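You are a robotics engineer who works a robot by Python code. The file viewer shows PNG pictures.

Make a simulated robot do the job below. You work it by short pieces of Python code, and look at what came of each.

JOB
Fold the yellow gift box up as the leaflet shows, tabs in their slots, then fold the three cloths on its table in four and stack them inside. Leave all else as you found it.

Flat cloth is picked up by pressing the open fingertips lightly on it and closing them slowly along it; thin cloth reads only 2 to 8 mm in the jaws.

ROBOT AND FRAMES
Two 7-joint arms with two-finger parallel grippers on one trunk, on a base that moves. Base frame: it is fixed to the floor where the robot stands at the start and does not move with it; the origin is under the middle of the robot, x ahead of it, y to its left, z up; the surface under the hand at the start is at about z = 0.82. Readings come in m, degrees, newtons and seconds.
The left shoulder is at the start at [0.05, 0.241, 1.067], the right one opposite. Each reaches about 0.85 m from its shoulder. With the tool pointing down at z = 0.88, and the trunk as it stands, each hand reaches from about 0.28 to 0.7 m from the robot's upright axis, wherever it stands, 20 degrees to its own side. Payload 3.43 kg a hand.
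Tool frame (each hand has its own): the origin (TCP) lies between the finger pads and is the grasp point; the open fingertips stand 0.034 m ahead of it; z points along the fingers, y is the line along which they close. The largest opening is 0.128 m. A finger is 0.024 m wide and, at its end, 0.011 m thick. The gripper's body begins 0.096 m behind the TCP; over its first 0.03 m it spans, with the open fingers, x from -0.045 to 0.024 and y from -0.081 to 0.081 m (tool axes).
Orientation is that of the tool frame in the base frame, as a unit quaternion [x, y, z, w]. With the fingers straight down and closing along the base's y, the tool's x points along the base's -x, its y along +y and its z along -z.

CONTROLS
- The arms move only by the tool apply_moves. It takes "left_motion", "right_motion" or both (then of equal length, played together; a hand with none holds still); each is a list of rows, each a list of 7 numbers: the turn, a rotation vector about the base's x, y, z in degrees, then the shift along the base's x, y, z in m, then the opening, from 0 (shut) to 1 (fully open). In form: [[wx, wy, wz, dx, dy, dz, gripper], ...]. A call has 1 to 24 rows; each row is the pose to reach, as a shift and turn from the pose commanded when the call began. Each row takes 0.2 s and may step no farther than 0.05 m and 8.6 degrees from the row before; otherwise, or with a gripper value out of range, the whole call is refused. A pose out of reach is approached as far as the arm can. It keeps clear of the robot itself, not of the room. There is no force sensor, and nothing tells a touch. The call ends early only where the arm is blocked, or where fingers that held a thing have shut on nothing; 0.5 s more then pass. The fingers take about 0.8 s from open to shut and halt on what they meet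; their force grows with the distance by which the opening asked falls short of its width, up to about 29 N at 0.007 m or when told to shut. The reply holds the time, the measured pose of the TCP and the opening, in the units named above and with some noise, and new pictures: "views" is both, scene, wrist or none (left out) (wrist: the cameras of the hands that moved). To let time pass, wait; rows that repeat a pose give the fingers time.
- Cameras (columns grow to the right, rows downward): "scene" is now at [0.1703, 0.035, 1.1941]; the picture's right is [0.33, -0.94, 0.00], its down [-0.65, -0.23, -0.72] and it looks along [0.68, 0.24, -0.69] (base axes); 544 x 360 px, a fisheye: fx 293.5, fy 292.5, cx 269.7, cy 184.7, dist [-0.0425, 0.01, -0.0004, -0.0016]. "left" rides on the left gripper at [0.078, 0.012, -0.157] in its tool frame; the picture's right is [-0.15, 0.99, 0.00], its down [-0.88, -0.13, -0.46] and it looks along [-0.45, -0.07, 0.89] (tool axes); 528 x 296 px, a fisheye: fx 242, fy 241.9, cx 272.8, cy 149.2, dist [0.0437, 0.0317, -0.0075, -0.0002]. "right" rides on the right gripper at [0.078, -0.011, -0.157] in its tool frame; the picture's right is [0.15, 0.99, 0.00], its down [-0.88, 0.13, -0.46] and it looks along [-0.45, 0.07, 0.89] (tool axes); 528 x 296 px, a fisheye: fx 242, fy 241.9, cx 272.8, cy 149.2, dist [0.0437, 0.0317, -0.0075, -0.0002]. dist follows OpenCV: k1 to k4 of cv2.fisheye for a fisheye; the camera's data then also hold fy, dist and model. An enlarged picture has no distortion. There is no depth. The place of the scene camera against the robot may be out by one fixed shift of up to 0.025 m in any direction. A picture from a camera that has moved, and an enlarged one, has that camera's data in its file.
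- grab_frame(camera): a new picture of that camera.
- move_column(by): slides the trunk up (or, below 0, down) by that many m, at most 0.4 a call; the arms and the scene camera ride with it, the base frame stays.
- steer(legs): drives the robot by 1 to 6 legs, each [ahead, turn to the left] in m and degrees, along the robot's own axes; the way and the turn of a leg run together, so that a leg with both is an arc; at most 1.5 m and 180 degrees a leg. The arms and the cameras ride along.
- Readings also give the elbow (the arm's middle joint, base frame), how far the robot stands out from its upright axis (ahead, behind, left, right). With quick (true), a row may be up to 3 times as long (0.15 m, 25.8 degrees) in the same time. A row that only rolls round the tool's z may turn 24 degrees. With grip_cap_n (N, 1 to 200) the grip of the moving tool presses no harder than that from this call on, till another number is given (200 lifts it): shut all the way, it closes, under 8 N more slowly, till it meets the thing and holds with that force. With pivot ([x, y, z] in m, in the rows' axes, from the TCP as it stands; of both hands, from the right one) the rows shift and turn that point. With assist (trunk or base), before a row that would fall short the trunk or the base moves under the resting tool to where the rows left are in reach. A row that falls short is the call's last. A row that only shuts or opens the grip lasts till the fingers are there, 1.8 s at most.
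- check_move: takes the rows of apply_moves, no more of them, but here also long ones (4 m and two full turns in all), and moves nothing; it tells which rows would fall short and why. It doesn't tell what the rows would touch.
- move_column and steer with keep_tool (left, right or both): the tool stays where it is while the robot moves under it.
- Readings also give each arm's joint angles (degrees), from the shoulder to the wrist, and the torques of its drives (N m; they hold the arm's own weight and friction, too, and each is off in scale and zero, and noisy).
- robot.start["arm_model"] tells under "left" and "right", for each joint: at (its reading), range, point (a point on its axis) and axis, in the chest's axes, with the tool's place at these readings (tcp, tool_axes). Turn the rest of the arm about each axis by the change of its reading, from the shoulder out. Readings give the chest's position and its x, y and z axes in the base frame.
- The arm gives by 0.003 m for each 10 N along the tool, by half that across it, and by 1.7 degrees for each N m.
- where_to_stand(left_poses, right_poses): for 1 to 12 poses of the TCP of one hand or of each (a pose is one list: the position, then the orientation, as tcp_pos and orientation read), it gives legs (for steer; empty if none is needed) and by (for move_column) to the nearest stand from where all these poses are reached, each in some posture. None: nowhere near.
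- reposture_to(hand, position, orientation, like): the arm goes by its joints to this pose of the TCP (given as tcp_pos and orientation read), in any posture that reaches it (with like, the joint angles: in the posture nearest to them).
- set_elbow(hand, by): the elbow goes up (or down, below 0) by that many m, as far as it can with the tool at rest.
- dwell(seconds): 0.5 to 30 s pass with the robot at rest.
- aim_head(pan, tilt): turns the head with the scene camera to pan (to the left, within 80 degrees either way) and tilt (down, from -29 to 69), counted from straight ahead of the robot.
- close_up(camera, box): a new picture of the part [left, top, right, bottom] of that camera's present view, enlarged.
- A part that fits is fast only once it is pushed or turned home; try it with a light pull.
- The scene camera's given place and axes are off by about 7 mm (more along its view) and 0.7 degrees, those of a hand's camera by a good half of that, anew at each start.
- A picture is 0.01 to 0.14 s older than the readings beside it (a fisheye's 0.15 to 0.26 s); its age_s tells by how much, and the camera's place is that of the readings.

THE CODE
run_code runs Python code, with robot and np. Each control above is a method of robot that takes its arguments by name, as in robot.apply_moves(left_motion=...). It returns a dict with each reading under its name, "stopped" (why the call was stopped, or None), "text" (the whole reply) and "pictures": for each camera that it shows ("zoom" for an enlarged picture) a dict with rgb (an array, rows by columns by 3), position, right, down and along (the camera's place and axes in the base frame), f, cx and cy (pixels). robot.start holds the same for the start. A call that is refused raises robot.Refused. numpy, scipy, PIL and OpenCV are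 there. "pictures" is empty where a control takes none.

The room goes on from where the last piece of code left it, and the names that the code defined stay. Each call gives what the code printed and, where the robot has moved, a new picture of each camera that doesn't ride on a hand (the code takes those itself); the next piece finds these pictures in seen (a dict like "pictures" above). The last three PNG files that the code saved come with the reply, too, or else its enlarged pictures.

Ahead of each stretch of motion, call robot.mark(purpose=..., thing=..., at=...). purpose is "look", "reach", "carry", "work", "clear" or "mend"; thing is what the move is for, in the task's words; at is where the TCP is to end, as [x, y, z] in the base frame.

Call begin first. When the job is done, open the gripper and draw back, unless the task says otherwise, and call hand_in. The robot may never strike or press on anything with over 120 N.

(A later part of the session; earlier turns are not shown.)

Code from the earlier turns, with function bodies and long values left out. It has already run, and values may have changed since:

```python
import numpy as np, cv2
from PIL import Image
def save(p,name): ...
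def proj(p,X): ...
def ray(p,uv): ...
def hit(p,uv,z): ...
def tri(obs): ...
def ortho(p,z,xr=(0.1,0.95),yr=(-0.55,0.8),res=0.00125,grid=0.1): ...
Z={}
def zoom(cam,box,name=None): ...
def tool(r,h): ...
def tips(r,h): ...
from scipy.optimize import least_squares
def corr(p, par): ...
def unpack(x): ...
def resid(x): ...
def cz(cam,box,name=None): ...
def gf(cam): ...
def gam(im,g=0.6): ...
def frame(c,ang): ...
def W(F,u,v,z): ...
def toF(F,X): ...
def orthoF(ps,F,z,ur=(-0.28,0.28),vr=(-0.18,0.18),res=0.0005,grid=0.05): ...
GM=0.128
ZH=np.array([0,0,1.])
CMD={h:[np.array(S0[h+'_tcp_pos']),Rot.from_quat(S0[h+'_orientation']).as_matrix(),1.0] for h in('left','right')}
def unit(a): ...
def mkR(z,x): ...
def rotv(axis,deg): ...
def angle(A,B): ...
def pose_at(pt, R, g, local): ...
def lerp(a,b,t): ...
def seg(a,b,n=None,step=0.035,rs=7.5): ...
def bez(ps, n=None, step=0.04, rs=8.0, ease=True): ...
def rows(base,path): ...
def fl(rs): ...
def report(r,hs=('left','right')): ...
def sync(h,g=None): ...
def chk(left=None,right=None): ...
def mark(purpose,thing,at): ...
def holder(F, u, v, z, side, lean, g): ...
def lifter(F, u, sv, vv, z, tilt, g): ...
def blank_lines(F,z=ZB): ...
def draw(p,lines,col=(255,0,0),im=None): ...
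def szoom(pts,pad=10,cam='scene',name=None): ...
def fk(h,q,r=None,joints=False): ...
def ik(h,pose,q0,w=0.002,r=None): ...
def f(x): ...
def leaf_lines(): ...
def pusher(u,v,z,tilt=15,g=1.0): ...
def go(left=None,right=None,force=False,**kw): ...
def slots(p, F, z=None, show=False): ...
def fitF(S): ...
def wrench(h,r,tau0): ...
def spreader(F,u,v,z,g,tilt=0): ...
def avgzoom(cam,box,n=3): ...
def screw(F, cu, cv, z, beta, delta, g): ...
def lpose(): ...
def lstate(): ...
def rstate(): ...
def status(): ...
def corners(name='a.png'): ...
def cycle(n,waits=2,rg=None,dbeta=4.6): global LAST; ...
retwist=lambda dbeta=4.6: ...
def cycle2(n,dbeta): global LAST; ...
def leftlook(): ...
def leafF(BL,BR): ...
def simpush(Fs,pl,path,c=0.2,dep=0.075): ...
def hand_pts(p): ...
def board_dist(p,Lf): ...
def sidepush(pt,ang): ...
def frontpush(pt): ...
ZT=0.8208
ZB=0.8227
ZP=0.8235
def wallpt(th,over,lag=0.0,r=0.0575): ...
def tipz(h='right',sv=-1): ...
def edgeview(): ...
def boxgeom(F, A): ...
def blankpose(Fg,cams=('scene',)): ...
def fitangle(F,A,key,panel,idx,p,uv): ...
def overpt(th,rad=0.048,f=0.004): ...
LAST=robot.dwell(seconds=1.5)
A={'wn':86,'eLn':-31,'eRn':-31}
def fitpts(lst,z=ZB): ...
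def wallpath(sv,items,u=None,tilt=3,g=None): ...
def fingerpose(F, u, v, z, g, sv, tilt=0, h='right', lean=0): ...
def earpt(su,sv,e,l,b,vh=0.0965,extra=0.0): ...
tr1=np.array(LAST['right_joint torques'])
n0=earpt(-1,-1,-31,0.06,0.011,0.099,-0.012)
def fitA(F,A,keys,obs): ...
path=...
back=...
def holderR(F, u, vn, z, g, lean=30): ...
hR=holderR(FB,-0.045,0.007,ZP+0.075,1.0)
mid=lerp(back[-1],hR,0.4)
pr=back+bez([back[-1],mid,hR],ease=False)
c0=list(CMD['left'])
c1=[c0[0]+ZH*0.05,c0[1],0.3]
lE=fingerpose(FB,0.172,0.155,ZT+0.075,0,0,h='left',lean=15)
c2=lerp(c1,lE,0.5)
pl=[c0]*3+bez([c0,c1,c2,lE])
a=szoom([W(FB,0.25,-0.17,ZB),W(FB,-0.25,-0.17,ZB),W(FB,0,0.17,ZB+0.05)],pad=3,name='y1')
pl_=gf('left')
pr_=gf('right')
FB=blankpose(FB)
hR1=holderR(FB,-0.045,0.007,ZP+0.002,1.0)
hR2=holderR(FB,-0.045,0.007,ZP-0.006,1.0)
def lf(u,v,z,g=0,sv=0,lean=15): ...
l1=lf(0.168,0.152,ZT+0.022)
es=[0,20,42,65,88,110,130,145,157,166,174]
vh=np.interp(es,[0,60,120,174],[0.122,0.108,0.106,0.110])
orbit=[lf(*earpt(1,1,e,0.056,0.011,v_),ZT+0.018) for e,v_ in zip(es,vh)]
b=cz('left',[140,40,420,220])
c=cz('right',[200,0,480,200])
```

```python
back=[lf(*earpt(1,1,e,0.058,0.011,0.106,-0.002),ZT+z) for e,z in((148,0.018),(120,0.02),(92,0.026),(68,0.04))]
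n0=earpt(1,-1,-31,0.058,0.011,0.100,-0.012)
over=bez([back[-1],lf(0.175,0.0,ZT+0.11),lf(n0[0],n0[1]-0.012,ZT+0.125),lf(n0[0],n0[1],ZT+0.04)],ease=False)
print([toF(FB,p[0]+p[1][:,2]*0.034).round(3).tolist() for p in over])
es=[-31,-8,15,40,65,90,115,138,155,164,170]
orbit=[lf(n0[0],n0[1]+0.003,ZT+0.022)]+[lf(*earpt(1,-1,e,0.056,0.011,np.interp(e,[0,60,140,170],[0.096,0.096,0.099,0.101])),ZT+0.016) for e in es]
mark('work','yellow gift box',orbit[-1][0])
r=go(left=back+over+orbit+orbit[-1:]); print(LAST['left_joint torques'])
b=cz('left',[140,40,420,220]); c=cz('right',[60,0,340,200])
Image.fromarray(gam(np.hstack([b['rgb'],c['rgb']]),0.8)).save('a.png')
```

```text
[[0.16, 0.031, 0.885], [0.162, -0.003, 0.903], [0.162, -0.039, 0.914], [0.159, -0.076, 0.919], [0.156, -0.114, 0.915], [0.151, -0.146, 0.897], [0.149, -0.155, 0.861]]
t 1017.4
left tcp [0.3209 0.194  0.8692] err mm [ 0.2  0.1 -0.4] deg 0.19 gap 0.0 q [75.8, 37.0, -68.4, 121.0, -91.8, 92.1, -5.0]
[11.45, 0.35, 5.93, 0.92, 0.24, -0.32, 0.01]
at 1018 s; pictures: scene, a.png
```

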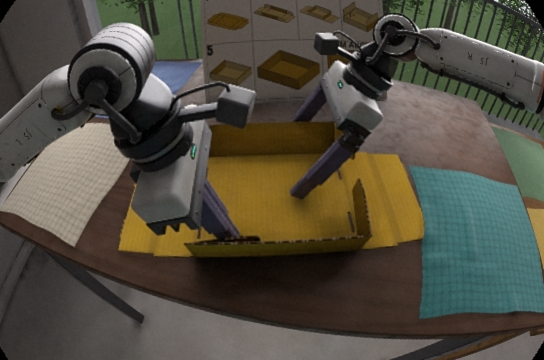

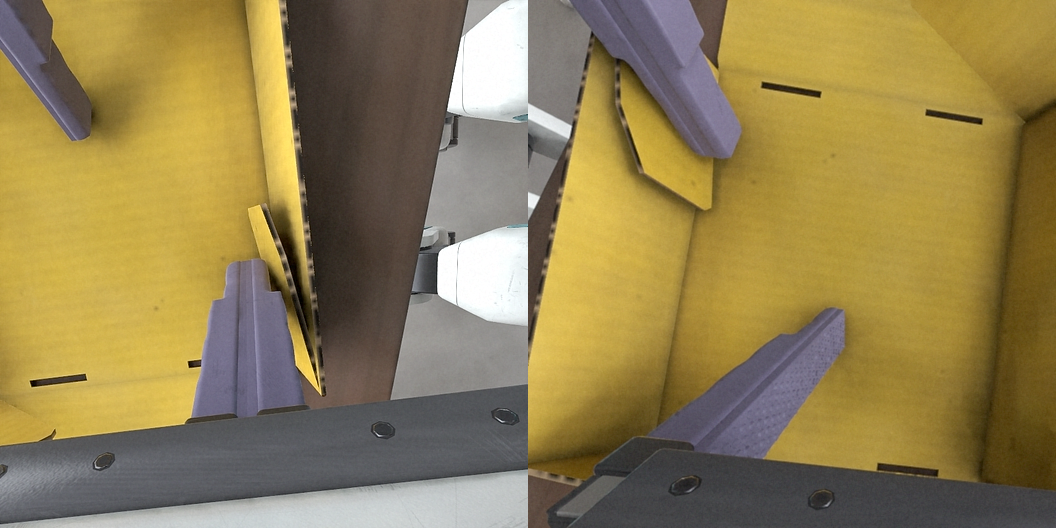

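```python
def endpose(F,su,s,z,g,finger,tilt=4,v=0.0):
    # jaws along u, camera on the far side; s outward from the end crease; finger B is the outer one, A the inner one (pad corner), Ao the inner finger's outer corner
    a=np.radians(tilt); R=mkR(-np.cos(a)*ZH-su*np.sin(a)*F['u'],F['v']); sy=np.sign(R[:,1]@F['u'])*su
    y={'B':g/2,'A':-g/2,'Ao':-g/2-0.010,'C':0}[finger]
    return pose_at(W(F,su*(0.1175+s),v,z),R,g/GM,[0,sy*y,0.034])
back=[lf(*earpt(1,-1,e,0.058,0.011,0.098,-0.002),ZT+z) for e,z in((145,0.016),(118,0.018),(92,0.024),(68,0.035))]
eA=endpose(FB,1,0.135,ZT+0.05,0.07,'B'); eB=endpose(FB,1,0.131,ZT+0.008,0.07,'B')
m=lerp(back[-1],eA,0.5); m[0]=W(FB,0.19,-0.03,ZT+0.11); m[2]=0.2
pl=back+bez([back[-1],m,eA,eB],ease=True)
hR2=holderR(FB,-0.045,0.007,ZP-0.015,1.0); hR3=holderR(FB,-0.045,0.007,ZP-0.015,0.0935/GM)
pr=[CMD['right']]*5+seg(CMD['right'],hR2,4)+seg(hR2,hR3,6)
mark('reach','yellow gift box',eB[0])
r=go(left=pl,right=pr)
FB=blankpose(FB,cams=('scene','right'))
A.update(wf=88,wn=84,eLf=87,eLn=87)
a=szoom([W(FB,0.25,-0.12,ZB),W(FB,-0.13,-0.12,ZB),W(FB,0,0.12,ZB+0.05)],pad=3,name='y1'); c=cz('right',[100,0,440,200]); b=cz('left',[100,20,440,230])
Image.fromarray(np.hstack([draw(a,boxgeom(FB,A).values())[:528],draw(c,boxgeom(FB,A).values()),draw(b,boxgeom(FB,A).values())])).save('a.png')
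```

```text
t 1021.8
left tcp [0.3332 0.3586 0.865 ] err mm [-0.4  0.6 -0.2] deg 0.22 gap 0.0711 q [78.2, 50.9, -69.4, 108.7, -91.2, 99.6, 59.8]
right tcp [0.4929 0.1363 0.8572] err mm [ 3.3  2.3 13.3] deg 1.36 gap 0.0927 q [97.9, 31.3, -103.5, 84.9, -58.8, 59.9, -48.4]
[(-1, 1), (-1, -1), (1, -1)] [0.4231 0.1616 0.    ] 23.64 shift [0.0002 0.0038 0.    ] 0.0018
at 1022 s; pictures: scene, a.png
```

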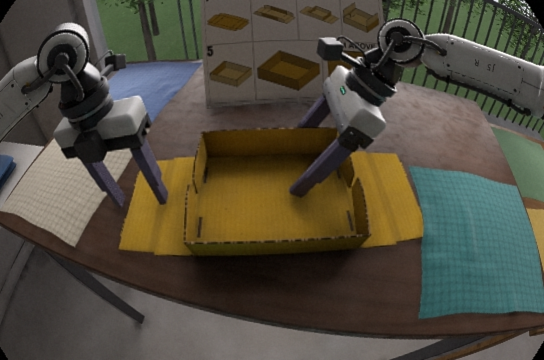

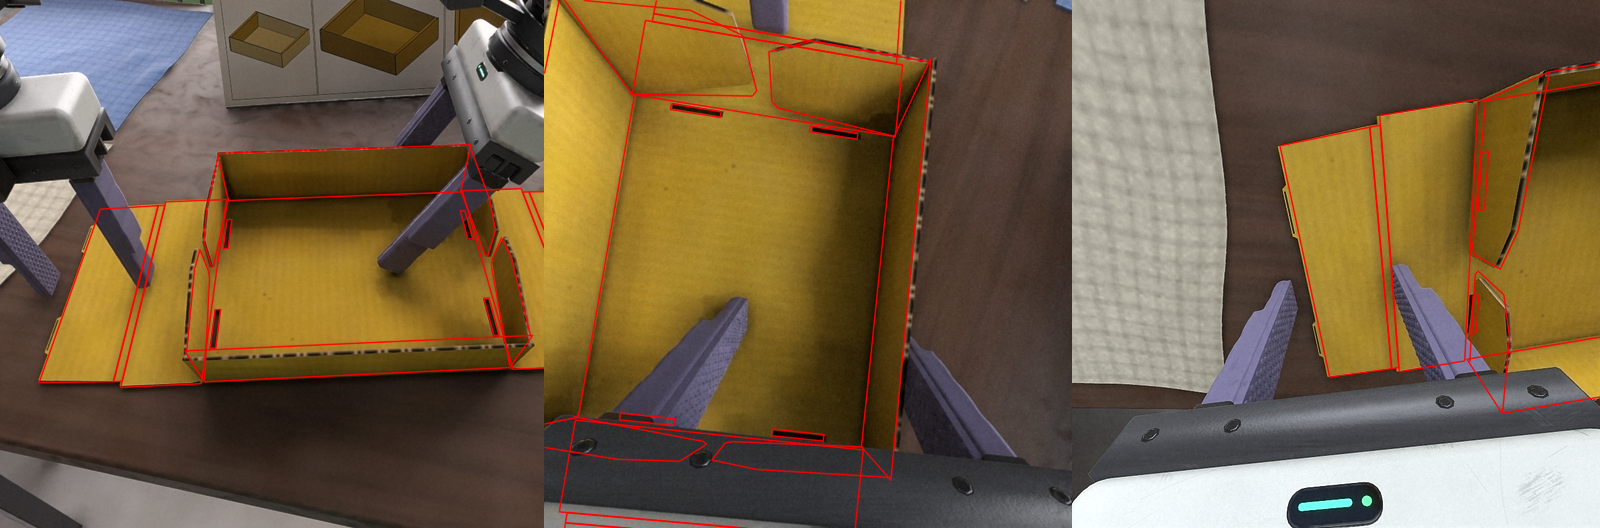

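```python
LF=0.1215
def flappt(th,o,lag=0.0,lead=0.0):
    t=np.radians(th); return (LF-o)*np.cos(t)+0.0013*np.sin(t)-lead*np.sin(t), ZT+(LF-0.65*o)*np.sin(t)-lag+lead*np.cos(t)
def etip(h,su,finger):
    p,R=tool(LAST,h); sy=np.sign(R[:,1]@FB['u'])*su; g=LAST[h+'_finger_gap']
    t=toF(FB,p+R@np.array([0,sy*{'B':g/2,'A':-g/2,'Ao':-g/2-0.010}[finger],0.034])); return np.array([su*t[0]-0.1175,t[1],t[2]-ZT]).round(4)
tl1=np.array(LAST['left_joint torques'])
pts=[(0.127,ZT+0.001),(0.124,ZT-0.0003),(0.118,ZT-0.0003),(0.113,ZT-0.0003)]
mark('work','yellow gift box',endpose(FB,1,*flappt(40,0.0085),0.07,'B')[0])
r=go(left=[endpose(FB,1,s,z,0.07,'B') for s,z in pts],quiet=True); F=wrench('left',LAST,tl1); print(etip('left',1,'B'),(F@FB['u']).round(1),F[2].round(1))
if F@FB['u']>5:
    pts=[flappt(t,0.0085,0,0.001) for t in(2,5,9,14,20,26,33,40)]
    r=go(left=[endpose(FB,1,s,z,0.07,'B') for s,z in pts],quiet=True); F=wrench('left',LAST,tl1); print(etip('left',1,'B'),(F@FB['u']).round(1),F[2].round(1))
report(LAST)
a=szoom([W(FB,0.25,-0.12,ZB),W(FB,0.05,-0.12,ZB),W(FB,0.2,0.12,ZB+0.09)],pad=3,name='y1'); b=cz('left',[100,20,440,230])
Image.fromarray(np.hstack([draw(a,boxgeom(FB,{**A,'oL':36,'sL':4,'iL':4}).values())[:528],b['rgb']])).save('a.png')
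```

```text
[ 1.203e-01 -2.000e-04 -1.000e-04] 12.0 1.7
[0.0868 0.0001 0.0759] -0.1 -0.7
left tcp [0.3542 0.3193 0.9331] err mm [-0.   0.4  0.6] deg 0.18 gap 0.0695 q [91.5, 42.8, -73.5, 103.7, -82.7, 103.0, 65.8]
right tcp [0.4924 0.1349 0.8572] err mm [ 2.8  0.9 13.3] deg 1.41 gap 0.0932 q [98.6, 31.2, -104.3, 85.0, -58.1, 59.8, -48.6]
at 1025 s; pictures: scene, a.png
```

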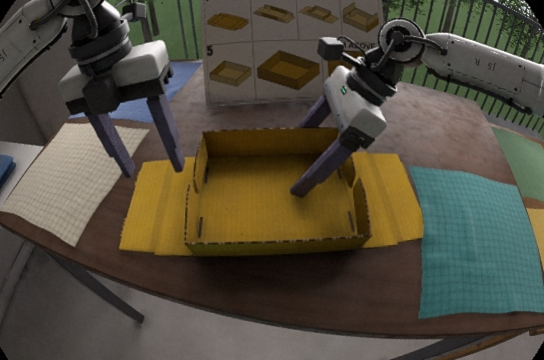

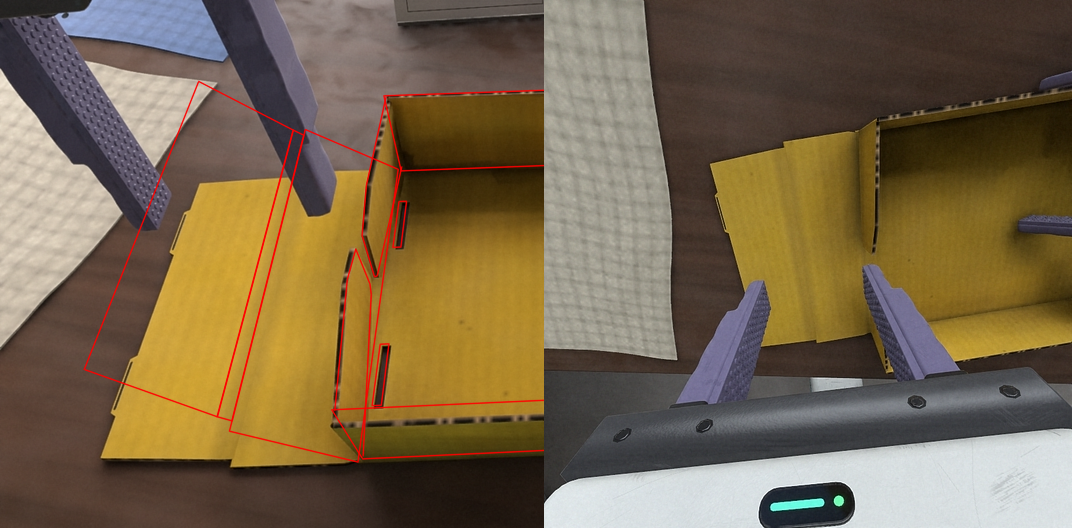

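```python
mark('mend','yellow gift box',endpose(FB,1,0.113,ZT,0.07,'B')[0])
c0=list(CMD['left'])
r=go(left=bez([c0,endpose(FB,1,0.135,ZT+0.05,0.07,'B',2.5),endpose(FB,1,0.127,ZT,0.07,'B',2.5)])+[endpose(FB,1,s,ZT-0.0003,0.07,'B',2.5) for s in(0.124,0.119,0.115)],quiet=True)
def st(h,su,fg,t0):
    F=wrench(h,LAST,t0); p,R=tool(LAST,h); print(etip(h,su,fg),'Fout %.1f Fz %.1f'%(su*F@FB['u'],F[2]),'errz %.1f'%((p-CMD[h][0])[2]*1000),'gap',LAST[h+'_finger_gap']); return su*F@FB['u']
def endview(su=1): return szoom([W(FB,su*0.25,-0.1,ZB),W(FB,su*0.11,-0.1,ZB),W(FB,su*0.24,0.05,ZB+0.03)],pad=3)['rgb']
st('left',1,'B',tl1); ims=[endview()]
for th in(1.5,3.5,6):
    r=go(left=[endpose(FB,1,*flappt(th,0.0065),0.07,'B',2.5)],quiet=True); f=st('left',1,'B',tl1); ims.append(endview())
    if f<2: break
while len(ims)<4: ims.append(ims[-1]*0)
Image.fromarray(gam(np.vstack([np.hstack(ims[:2]),np.hstack(ims[2:])]),0.8)).save('a.png')
```

```text
[ 0.1199 -0.0006 -0.0004] Fout 7.5 Fz -0.5 errz -0.3 gap 0.0706
[ 0.1199 -0.0007  0.0023] Fout 7.8 Fz -0.4 errz -1.1 gap 0.0708
[ 0.1197 -0.0007  0.0059] Fout 7.3 Fz -1.3 errz -1.6 gap 0.0706
[ 0.1193 -0.0007  0.0113] Fout 7.0 Fz -1.0 errz -1.3 gap 0.0706
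at 1029 s; pictures: scene, a.png
```

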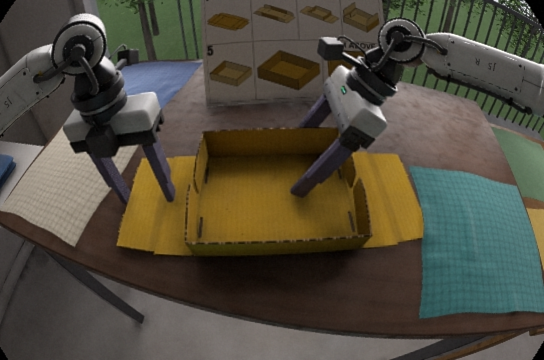

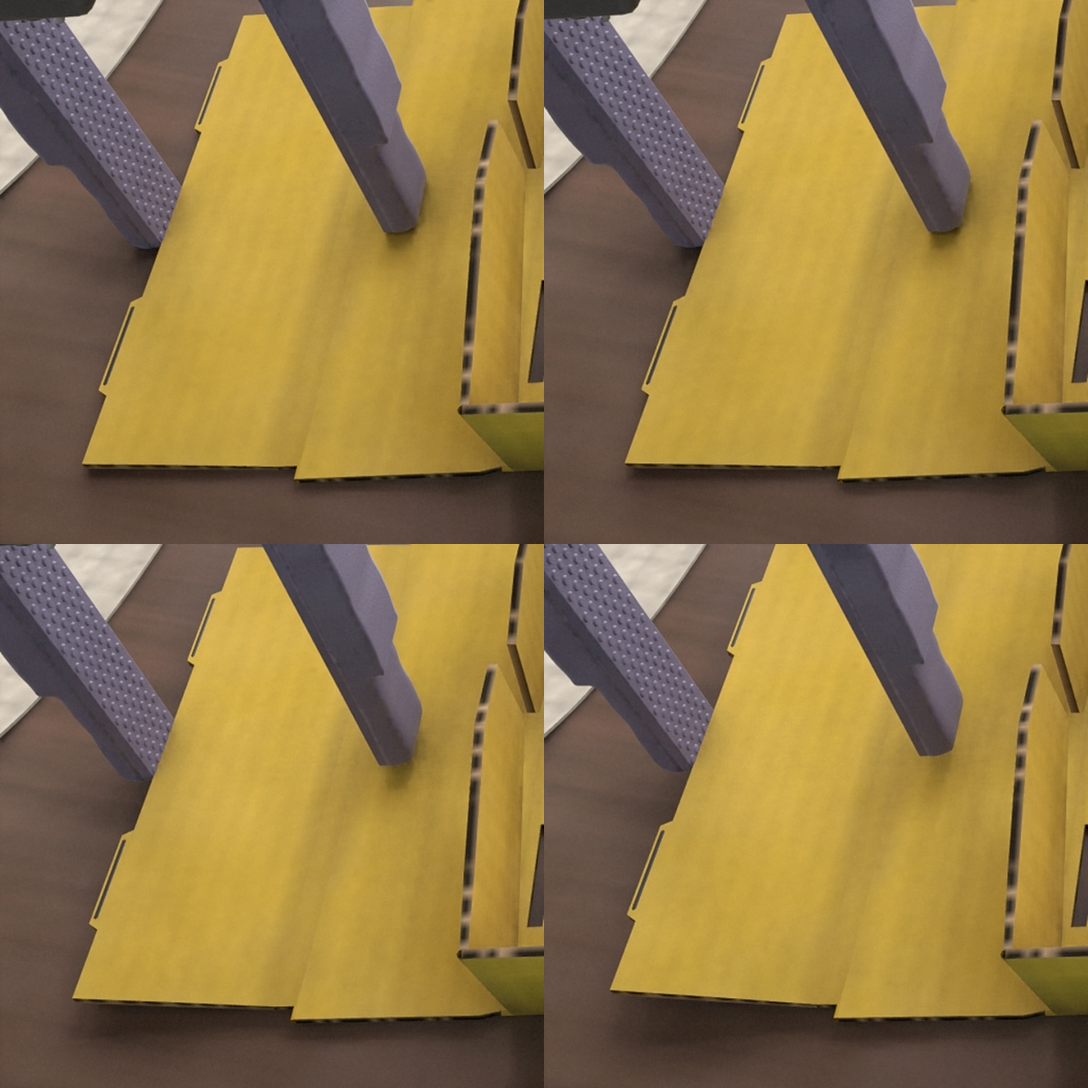

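```python
LOG=[]
mark('work','yellow gift box',endpose(FB,1,0.095,ZT+0.06,0.07,'B')[0])
rprev=None
for i in range(7):
    s,_,z=etip('left',1,'B'); rm=np.hypot(s,z); th=np.degrees(np.arctan2(z,s)); LOG.append((th,rm))
    if th>33: break
    dr=0.0004 if rprev is None else max(0.0,rprev-rm); rprev=rm
    t=np.radians(th+(4.0 if th<15 else 6.0)); rr=rm-dr-0.0055
    r=go(left=[endpose(FB,1,rr*np.cos(t),ZT+rr*np.sin(t)+0.001,0.07,'B',2.5)],quiet=True); f=st('left',1,'B',tl1)
    if f<1.5: break
print(np.round(LOG,4))
Image.fromarray(gam(szoom([W(FB,0.25,-0.1,ZB),W(FB,0.11,-0.1,ZB),W(FB,0.23,0.09,ZB+0.08)],pad=3,name='y1')['rgb'],0.8)).save('a.png')
```

```text
[ 0.1178 -0.0007  0.0197] Fout 8.4 Fz 0.1 errz -0.3 gap 0.0708
[ 0.1159 -0.0008  0.0277] Fout 8.2 Fz 0.4 errz -0.2 gap 0.0708
[ 0.1129 -0.0007  0.0352] Fout 7.8 Fz 0.9 errz -0.2 gap 0.0706
[ 0.1078 -0.0008  0.0454] Fout 7.9 Fz 0.5 errz -0.3 gap 0.0708
[ 0.1007 -0.0008  0.0549] Fout 6.8 Fz 1.7 errz 0.5 gap 0.0706
[0.0881 0.0001 0.0617] Fout -0.2 Fz -0.2 errz 0.1 gap 0.0695
[[ 5.4109  0.1198]
 [ 9.4939  0.1194]
 [13.4415  0.1192]
 [17.3165  0.1183]
 [22.8384  0.117 ]
 [28.5985  0.1147]]
at 1033 s; pictures: scene, a.png
```

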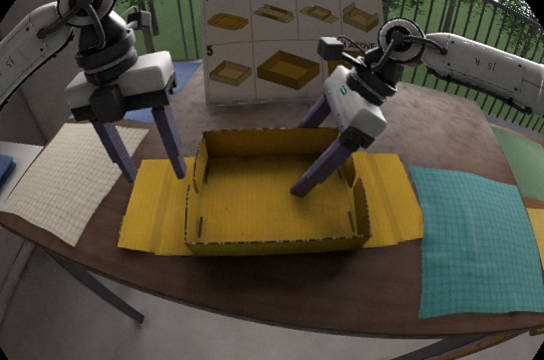

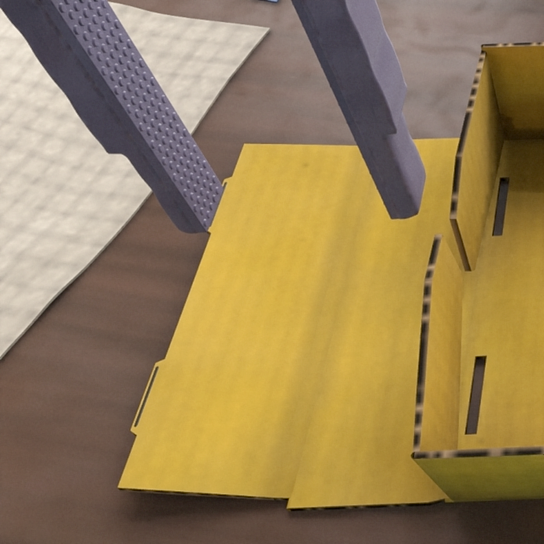

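```python
from PIL import Image
ps=gf('scene'); pl=gf('left'); pr=gf('right')
z=szoom([W(FB,0.26,-0.11,ZB),W(FB,0.10,-0.11,ZB),W(FB,0.26,0.11,ZB+0.03),W(FB,0.10,0.11,ZB+0.06)],pad=4,name='y2')
G=boxgeom(FB,A)
Image.fromarray(z['rgb']).save('a.png')
im=draw(z,[G[k] for k in ('oL','sL','iL','wn','eLn','eLf')])
print(type(im))
(im if hasattr(im,'save') else Image.fromarray(im)).save('b.png')
Image.fromarray(pl['rgb']).resize((1056,592)).save('c.png')
print(z['rgb'].shape)
```

```text
<class 'numpy.ndarray'>
(544, 544, 3)
at 1033 s; pictures: a.png, b.png, c.png
```

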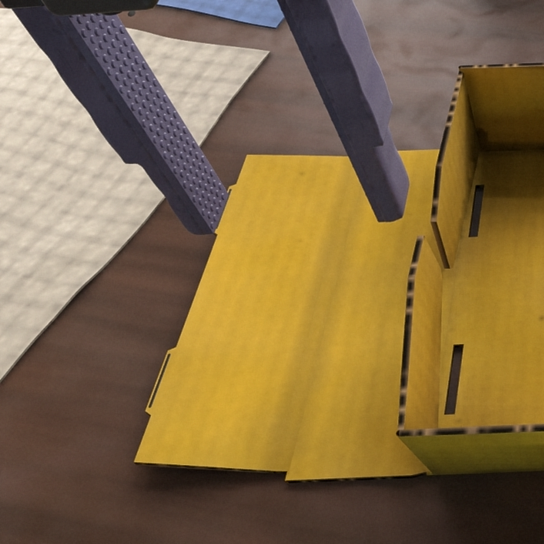

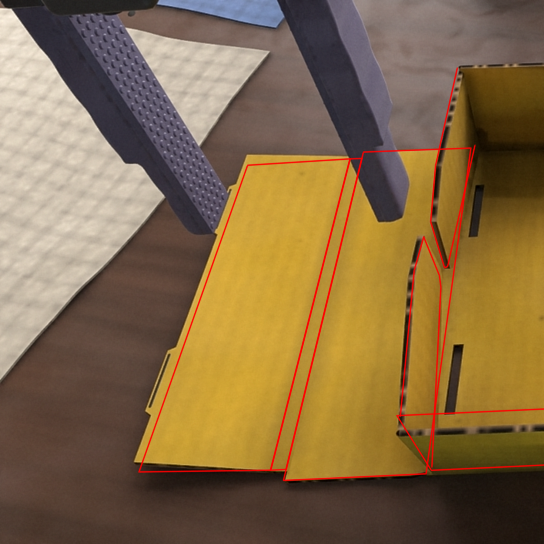

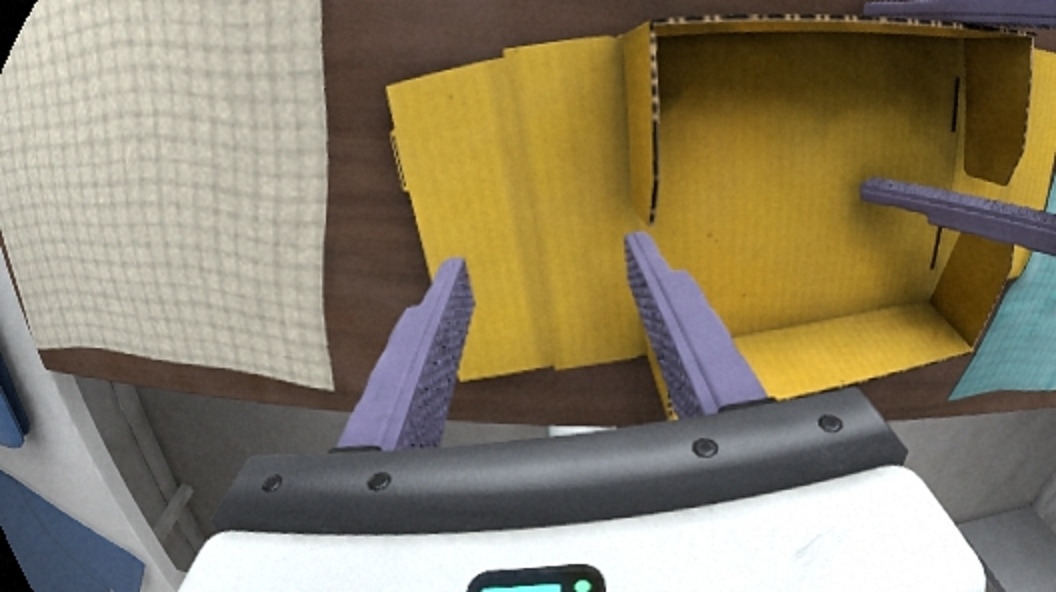

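```python
z=Z['y2']
obs=[(z,'iL',1,(135,463)),(z,'iL',2,(246,155)),(z,'oL',1,(285,481)),(z,'iL',0,(287,471))]
B=fitA(FB,{**A,'oL':1,'sL':5,'iL':5},['oL','sL'],obs)
B2=fitA(FB,A,['wn'],[(z,'wn',1,(398,433))])
G=boxgeom(FB,{**A,'iL':5,**B,**B2})
for p in G['iL'][1:3]: print(toF(FB,p).round(4), p[2]-0.82)
print(tri([z,pl],[(135,463),(387/2,87/2)]) if True else None)
```

```text
{'oL': np.float64(-5.7), 'sL': np.float64(13.7)} [ -0.2   0.3  -0.5   0.1   3.3   5.1 -12.    4. ]
{'wn': np.float64(77.3)} [-3.5 -0.3]
[ 0.2372 -0.091   0.8288] 0.008761666106263277
[0.2372 0.091  0.8288] 0.008761666106263277
Traceback (most recent call last):
  File "code102", line 8, in <module>
    print(tri([z,pl],[(135,463),(387/2,87/2)]) if True else None)
          ~~~^^^^^^^^^^^^^^^^^^^^^^^^^^^^^^^^^
TypeError: tri() takes 1 positional argument but 2 were given
at 1033 s; pictures: none, as the robot has not moved
```

```python
zl=cz('left',[180,20,280,200],'y3')
Image.fromarray(zl['rgb']).save('a.png'); print(zl['rgb'].shape)
```

```text
(528, 528, 3)
at 1033 s; pictures: a.png
```

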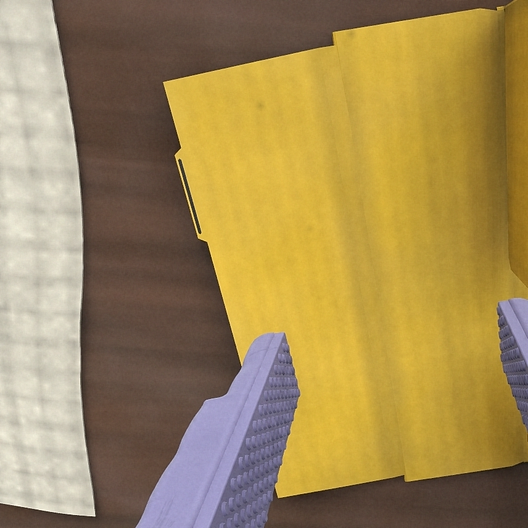

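```python
for a,b in (((135,463),(163.5,81)),((246,155),(277,497)),((285,481),(333,31.5)),((146,412),(175,155)),((169,349),(199,240))):
    X,res=tri([(Z['y2'],a),(Z['y3'],b)]); print(toF(FB,X).round(4),np.round(res,4))
```

```text
[0.3508 0.068  0.5706] [0.0501 0.0501]
[ 0.193  -0.0125  0.9315] [0.0173 0.0173]
[0.2309 0.0632 0.5866] [0.066 0.066]
[0.3148 0.0399 0.6635] [0.0288 0.0288]
[0.2719 0.015  0.7593] [0.0113 0.0113]
at 1033 s; pictures: none, as the robot has not moved
```

```python
for a,b in (((135,463),(277,497)),((246,155),(163.5,81)),((285,481),(406,481))):
    X,res=tri([(Z['y2'],a),(Z['y3'],b)]); print(toF(FB,X).round(4),np.round(res,4))
for uv in ((175,155),(199,240),(181,149),(207,242)):
    print(toF(FB,hit(Z['y3'],uv,0.830)).round(4))
```

```text
[ 0.238  -0.0911  0.8292] [0.0009 0.0009]
[0.2367 0.0897 0.83  ] [0.0005 0.0005]
[ 0.1765 -0.0987  0.8216] [0.0005 0.0005]
[0.2405 0.0653 0.83  ]
[0.2407 0.0337 0.83  ]
[0.2378 0.067  0.83  ]
[0.2379 0.0325 0.83  ]
at 1033 s; pictures: none, as the robot has not moved
```

```python
def cpose(F,su,s,z,g,tilt,c):
    # pad point of B, c up the finger from its tip corner, at (s, z above table)
    a=np.radians(tilt); return endpose(F,su,s-c*np.sin(a),ZT+z-c*np.cos(a),g,'B',tilt)
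def polar(r,th): t=np.radians(th); return r*np.cos(t),0.0006+r*np.sin(t)
print(etip('left',1,'B'))
p0=endpose(FB,1,0.128,ZT+0.030,0.07,'B',12); p1=endpose(FB,1,0.125,ZT+0.0022,0.07,'B',12)
path=bez(CMD['left'],p0,p1,5) if False else None
path=seg(CMD['left'],p0,3)+seg(p0,p1,3)
lift=[cpose(FB,1,*polar(r,th),0.07,tl,0.0063) for r,th,tl in((0.1205,3.9,12),(0.1175,4.0,12),(0.1168,5.5,13),(0.1165,7.5,16),(0.1162,10,20),(0.1158,13,25),(0.1152,16.5,30),(0.1145,20.5,34),(0.1135,25,35))]
lift+=[endpose(FB,1,polar(r,th)[0],ZT+polar(r,th)[1],g,'B',35) for r,th,g in((0.107,29,0.07),(0.1058,36,0.066),(0.105,43,0.06),(0.1045,50,0.055))]
print(robot.check_move(left_motion=fl(rows(CMD['left'],path+lift)))['text'])
for p in (path+lift)[::3]: print(np.round(toF(FB,p[0]),4), round(hand_pts(p)[:,2].min(),4))
# later poses
for s_,z_,tl in((0,0.105,35),(-0.04,0.07,35),(-0.04,0.07,0),(-0.005,0.02,0)):
    print(robot.check_move(left_motion=fl(rows(CMD['left'],[endpose(FB,1,s_,ZT+z_,0.03,'B',tl)])))['text'][:150])
```

```text
[0.0881 0.0001 0.0617]
every row is in reach
[ 0.1875 -0.      0.9091] 0.8709
[ 0.2173 -0.      0.8821] 0.8397
[ 0.2092 -0.      0.864 ] 0.8216
[ 0.207  -0.      0.8729] 0.8281
[ 0.2115 -0.      0.8956] 0.8442
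[0.2019 0.     0.9212] 0.8681
[0.1816 0.     0.9451] 0.8963
every row is in reach
every row is in reach
every row is in reach
every row is in reach
at 1033 s; pictures: scene
```

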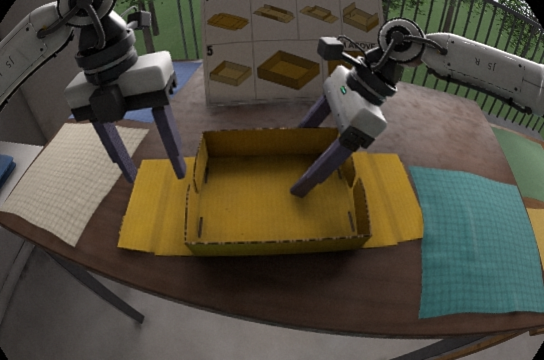

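```python
path=bez([CMD['left'],endpose(FB,1,0.130,ZT+0.045,0.07,'B',12),p1],6,step=0.02)
mark('reach','left end wall of the gift box',p1[0])
go(left=path,quiet=True); tl2=np.array(LAST['left_joint torques']); st('left',1,'B',tl2)
mark('work','left end wall of the gift box',lift[-1][0])
go(left=lift,quiet=True); st('left',1,'B',tl2); report(LAST)
z=szoom([W(FB,0.26,-0.11,ZB),W(FB,0.08,-0.11,ZB),W(FB,0.24,0.0,ZB+0.1),W(FB,0.10,-0.09,ZB+0.13)],pad=4,name='y4')
Image.fromarray(z['rgb']).save('a.png'); Image.fromarray(gf('left')['rgb']).resize((1056,592)).save('b.png')
```

```text
[1.251e-01 1.000e-04 1.700e-03] Fout 0.0 Fz 0.0 errz -0.5 gap 0.0695
[0.069  0.0004 0.0806] Fout 3.6 Fz -1.2 errz 0.0 gap 0.0552
left tcp [0.35   0.3296 0.9451] err mm [-0.2  1.6  0. ] deg 0.4 gap 0.0552 q [79.4, 61.0, -63.4, 105.6, -67.0, 82.0, 48.6]
right tcp [0.4924 0.1348 0.8571] err mm [ 2.8  0.8 13.2] deg 1.39 gap 0.0932 q [98.7, 31.2, -104.3, 85.0, -58.0, 59.9, -48.6]
at 1038 s; pictures: scene, a.png, b.png
```

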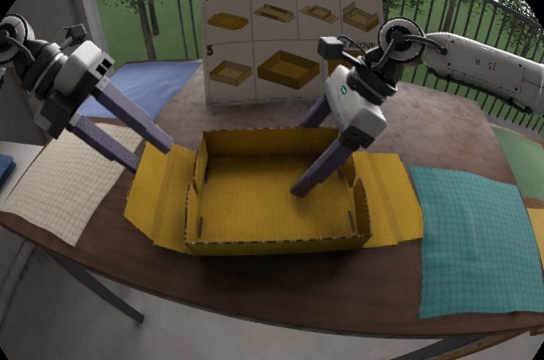

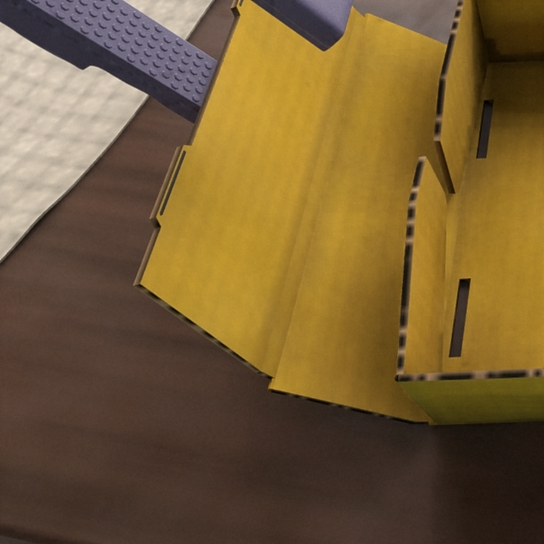

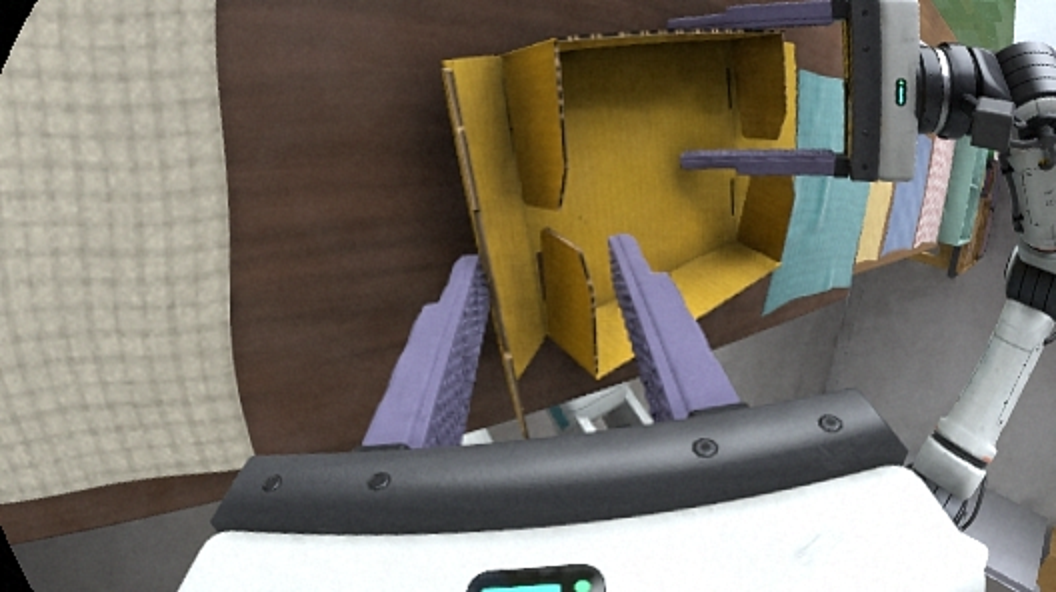

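```python
z=Z['y4']
obs=[(z,'iL',1,(137,285)),(z,'oL',1,(270,390)),(z,'iL',0,(270,377))]
B=fitA(FB,{**A,'oL':30,'sL':10,'iL':10},['oL','sL','iL'],obs); A.update(B); A['wn']=77.5
def sz(k,i):
    t=toF(FB,boxgeom(FB,A)[k][i]); return np.array([abs(t[0])-0.1175,t[2]-ZT]).round(4)
print(sz('iL',0),sz('iL',1))
G=boxgeom(FB,A)
Image.fromarray(draw(z,[G[k] for k in ('oL','sL','iL','wn','eLn','eLf')])).save('a.png')
Image.fromarray(draw(gf('left'),[G[k] for k in ('oL','sL','iL','wn','wf','eLn','eLf')])).resize((1056,592)).save('b.png')
```

```text
{'oL': np.float64(31.7), 'sL': np.float64(79.9), 'iL': np.float64(-47.7)} [ 1.5  3.8 -5.7  0.3 -1.3 -8.2]
[0.0483 0.0379] [0.0727 0.0877]
at 1038 s; pictures: a.png, b.png
```

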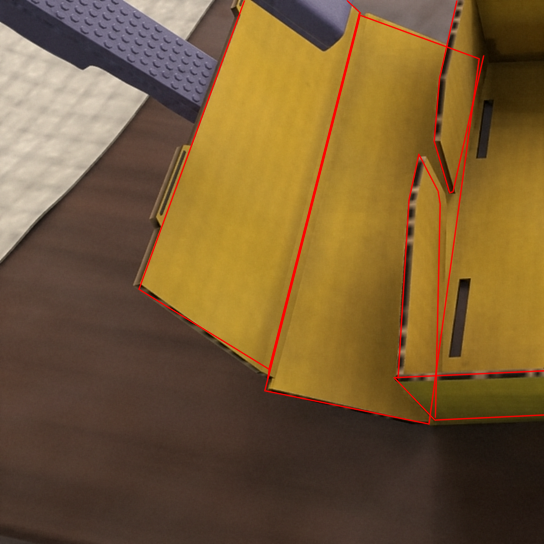

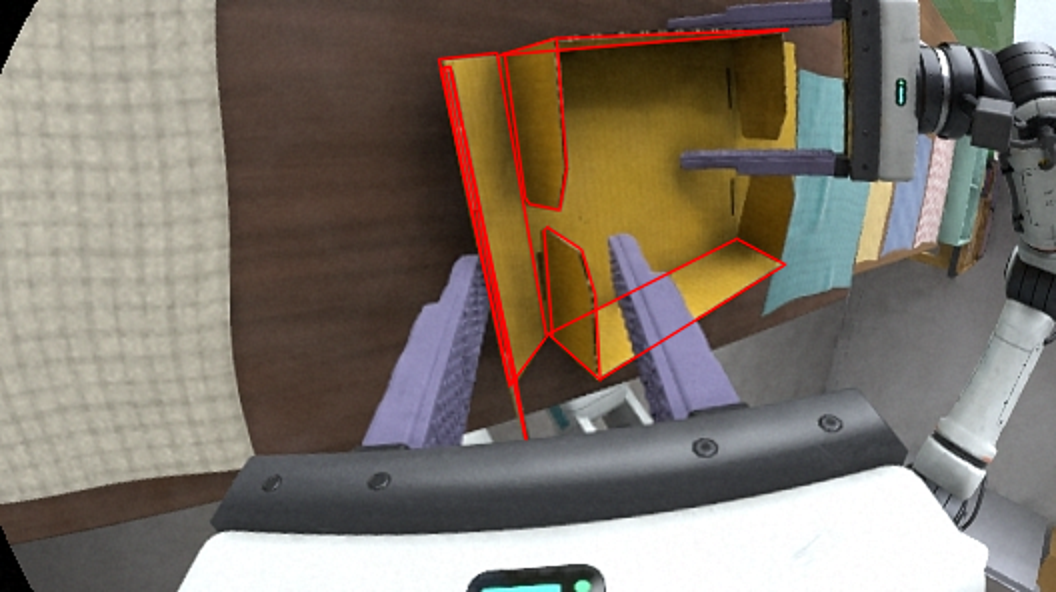

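```python
A.update(sL=16,iL=16)
push=[endpose(FB,1,polar(r,th)[0],ZT+polar(r,th)[1],g,'B',35) for r,th,g in((0.1025,56,0.051),(0.101,64,0.047),(0.100,72,0.043),(0.100,80,0.040),(0.100,88,0.037),(0.100,96,0.034),(0.1005,102,0.034))]
mark('work','left end wall of the gift box',push[-1][0])
go(left=push,quiet=True); st('left',1,'B',tl2); report(LAST)
def lookL(name):
    z=szoom([W(FB,0.20,-0.11,ZB),W(FB,0.03,-0.12,ZB),W(FB,0.17,0.09,ZB+0.08),W(FB,0.08,0.09,ZB+0.12)],pad=4,name=name)
    Image.fromarray(z['rgb']).save('a.png'); Z[name+'l']=gf('left'); Image.fromarray(Z[name+'l']['rgb']).resize((1056,592)).save('b.png')
lookL('y5')
```

```text
[-0.0197  0.      0.0983] Fout 2.2 Fz -1.6 errz -0.5 gap 0.0345
left tcp [0.3818 0.2562 0.9568] err mm [-0.3  1.  -0.5] deg 0.22 gap 0.0345 q [82.5, 49.6, -65.1, 106.2, -71.8, 79.2, 60.7]
right tcp [0.4924 0.1348 0.8572] err mm [ 2.8  0.8 13.3] deg 1.39 gap 0.0932 q [98.7, 31.2, -104.3, 85.0, -58.1, 59.9, -48.6]
at 1040 s; pictures: scene, a.png, b.png
```

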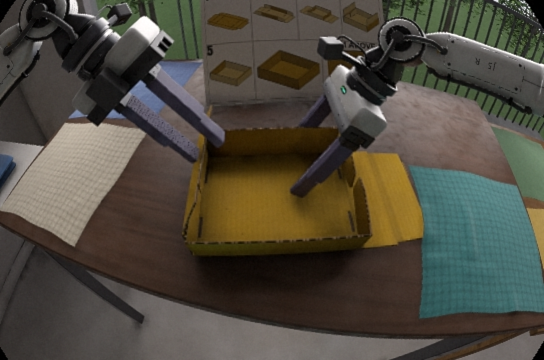

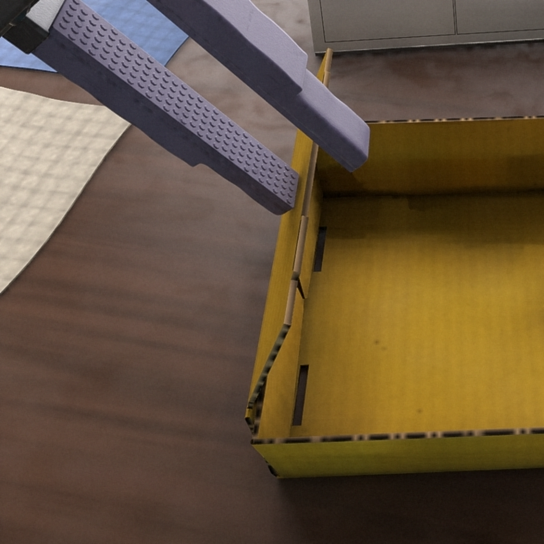

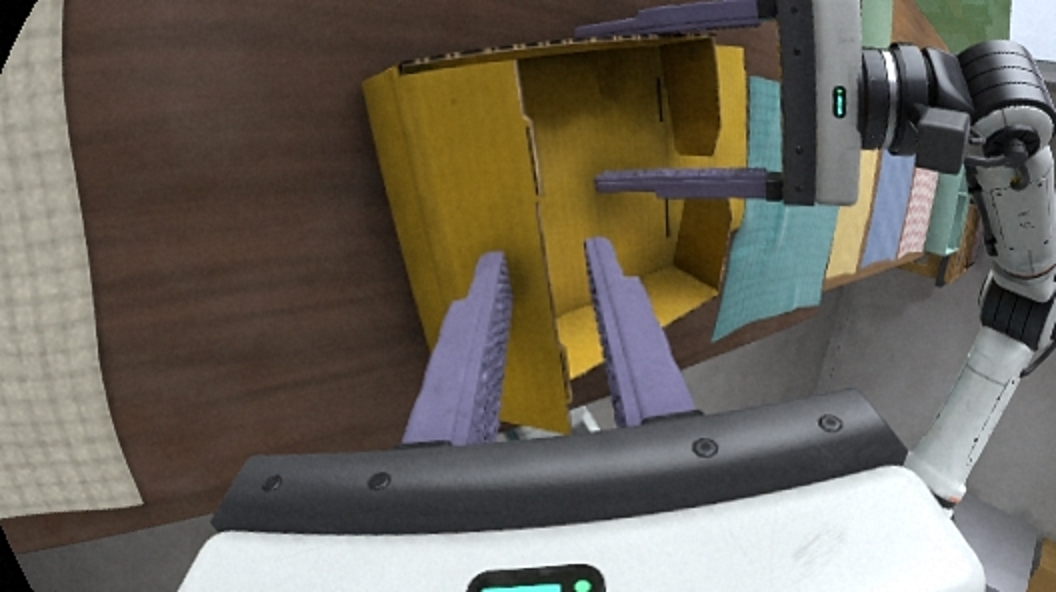

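```python
def fit2(obs,su=1,o=85,b=20):
    S='L' if su>0 else 'R'
    def f(x):
        G=boxgeom(FB,{**A,'o'+S:x[0],'s'+S:x[1]/2,'i'+S:x[1]/2}); return np.concatenate([proj(p,G[pan][i])-np.array(uv) for p,pan,i,uv in obs])
    s=least_squares(f,[o,b]); A.update({'o'+S:s.x[0],'s'+S:s.x[1]/2,'i'+S:s.x[1]/2}); print(s.x.round(1),s.fun.round(1),sz('i'+S,0),sz('i'+S,1))
z=Z['y5']; zl=Z['y5l']
fit2([(z,'iL',1,(288,324)),(z,'iL',2,(330,49)),(z,'oL',1,(247,420)),(zl,'iL',2,(517/2,60/2)),(zl,'iL',1,(568/2,432/2))])
G=boxgeom(FB,A)
Image.fromarray(draw(z,[G[k] for k in ('oL','sL','iL','wn','wf')])).save('a.png')
Image.fromarray(draw(zl,[G[k] for k in ('oL','sL','iL','wn','wf')])).resize((1056,592)).save('b.png')
```

```text
[89.4 30.2] [ 1.5 -1.5 -0.3 -2.6 -2.  -5.6 -1.7 -3.3  2.3  0.7] [-0.001   0.0664] [-0.0284  0.1146]
at 1040 s; pictures: a.png, b.png
```

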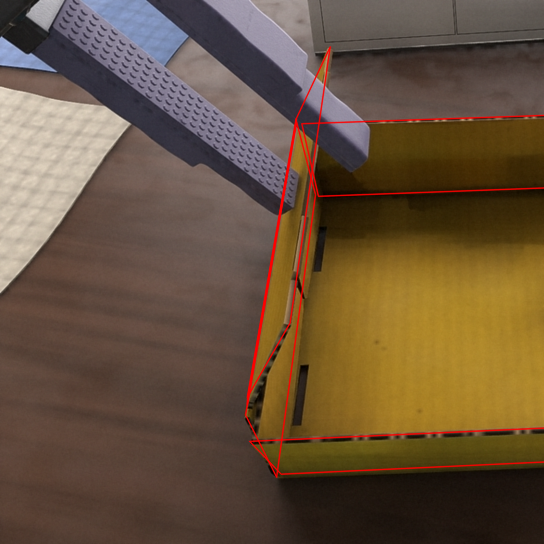

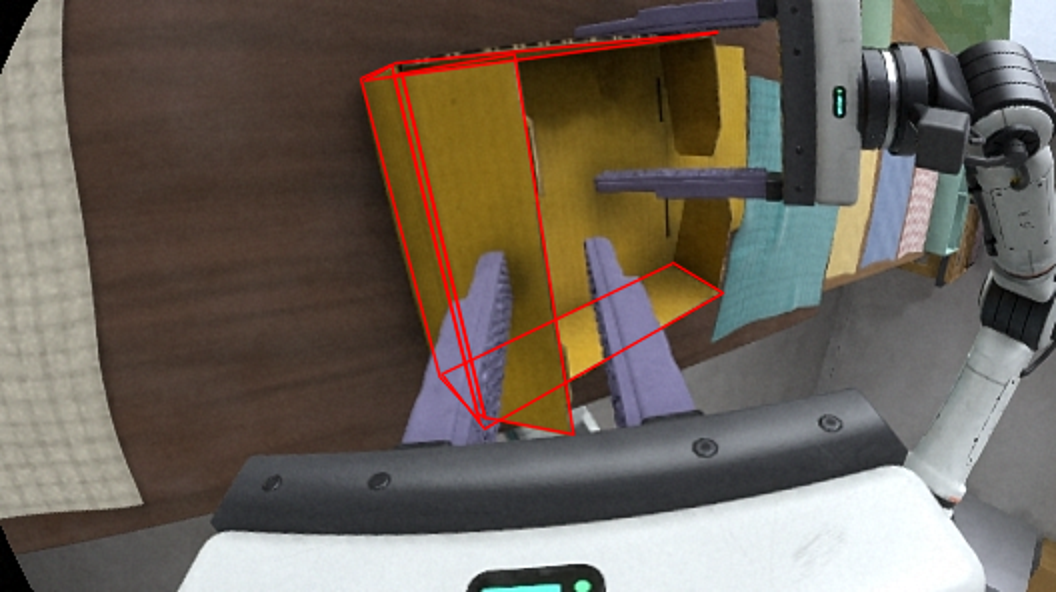

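```python
def panel(phi,d,up=0.0,o=90):
    # point on the upper face of the inner panel, d from its root
    f=np.radians(phi); oo=np.radians(o); m=(f+oo)/2
    root=np.array([0.0595*np.cos(oo)+0.0065*np.cos(m),0.0006+0.0595*np.sin(oo)+0.0065*np.sin(m)])
    return root+d*np.array([np.cos(f),np.sin(f)])+(0.00125+up)*np.array([np.sin(f),-np.cos(f)])
def rollB(su,phi,d,g,tilt):
    up=max(0,0.009*np.sin(np.radians(phi-(180-tilt)))); s,z=panel(phi,d,up); return endpose(FB,su,s,ZT+z,g,'B',tilt)
roll=[rollB(1,ph,d,g,35) for ph,d,g in((128,0.0378,0.034),(137,0.038,0.032),(146,0.0385,0.028),(155,0.039,0.026),(162,0.040,0.020),(166,0.040,0.008))]
mark('work','left end wall of the gift box',roll[-1][0])
go(left=roll,quiet=True); st('left',1,'B',tl2); report(LAST)
lookL('y6')
```

```text
[-0.0429  0.0003  0.0826] Fout -0.2 Fz 3.2 errz 3.2 gap 0.008
left tcp [0.3869 0.2451 0.9334] err mm [ 0.7 -0.8  3.2] deg 0.5 gap 0.008 q [79.9, 48.6, -66.5, 106.9, -74.4, 76.2, 60.3]
right tcp [0.4923 0.1348 0.8572] err mm [ 2.7  0.8 13.3] deg 1.32 gap 0.0932 q [98.6, 31.2, -104.3, 85.0, -58.0, 59.9, -48.7]
at 1041 s; pictures: scene, a.png, b.png
```

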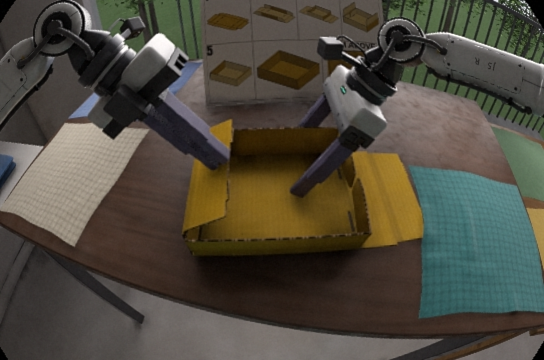

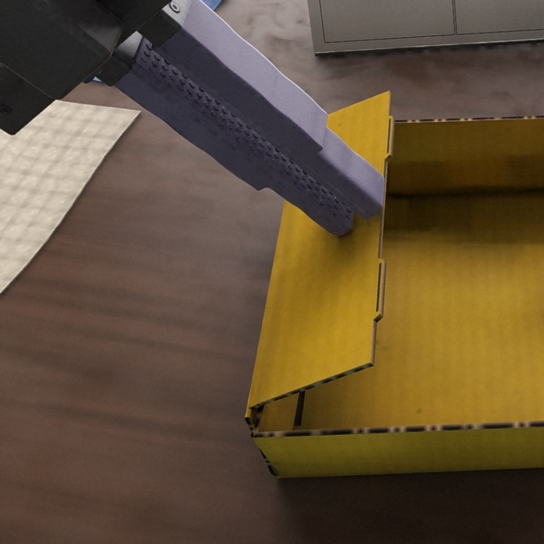

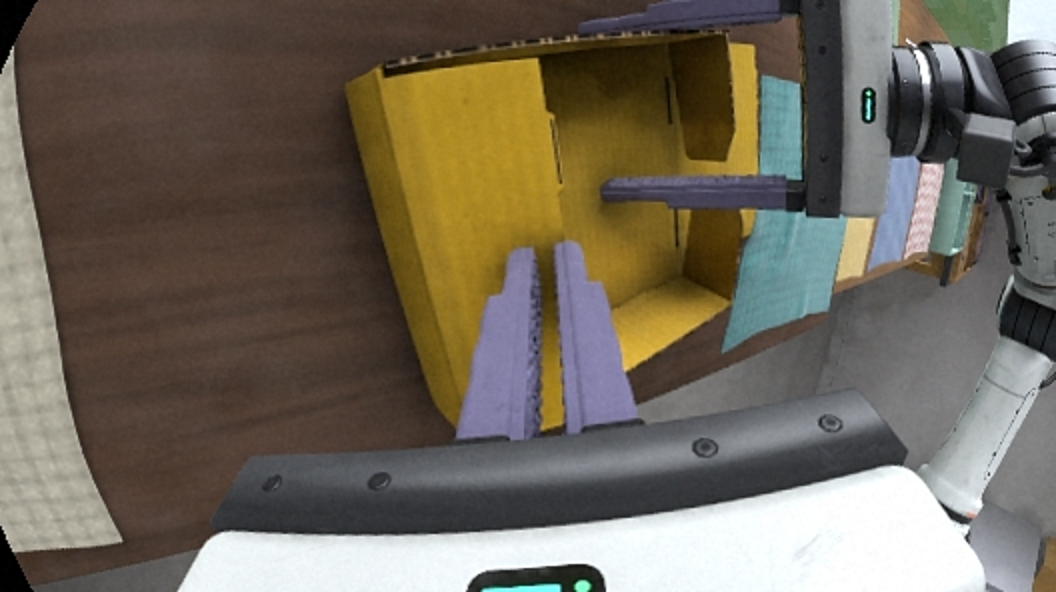

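```python
z=Z['y6']; zl=Z['y6l']
fit2([(z,'iL',1,(372,365)),(z,'iL',2,(390,92)),(z,'oL',1,(247,420)),(zl,'iL',2,(540/2,58/2))],o=90,b=70)
A.update(fitA(FB,A,['wn'],[(z,'wn',1,(252,434))]))
print(etip('left',1,'A'),etip('left',1,'Ao'))
zz=cz('left',[240,95,310,150]); Image.fromarray(zz['rgb']).save('a.png')
zz=szoom([W(FB,0.125,-0.11,ZB),W(FB,0.08,-0.1,ZB+0.08),W(FB,0.125,-0.11,ZB+0.07)],pad=3); Image.fromarray(zz['rgb']).save('b.png')
```

```text
[90.5 70.2] [ 0.8 -0.9 -1.1  0.5  0.4 -5.9 -2.  -3.3] [-0.0043  0.0654] [-0.0567  0.0837]
{'wn': np.float64(80.5)} [-2.4 -0.3]
[-0.0495  0.0003  0.0872] [-0.0576  0.0002  0.093 ]
at 1041 s; pictures: a.png, b.png
```

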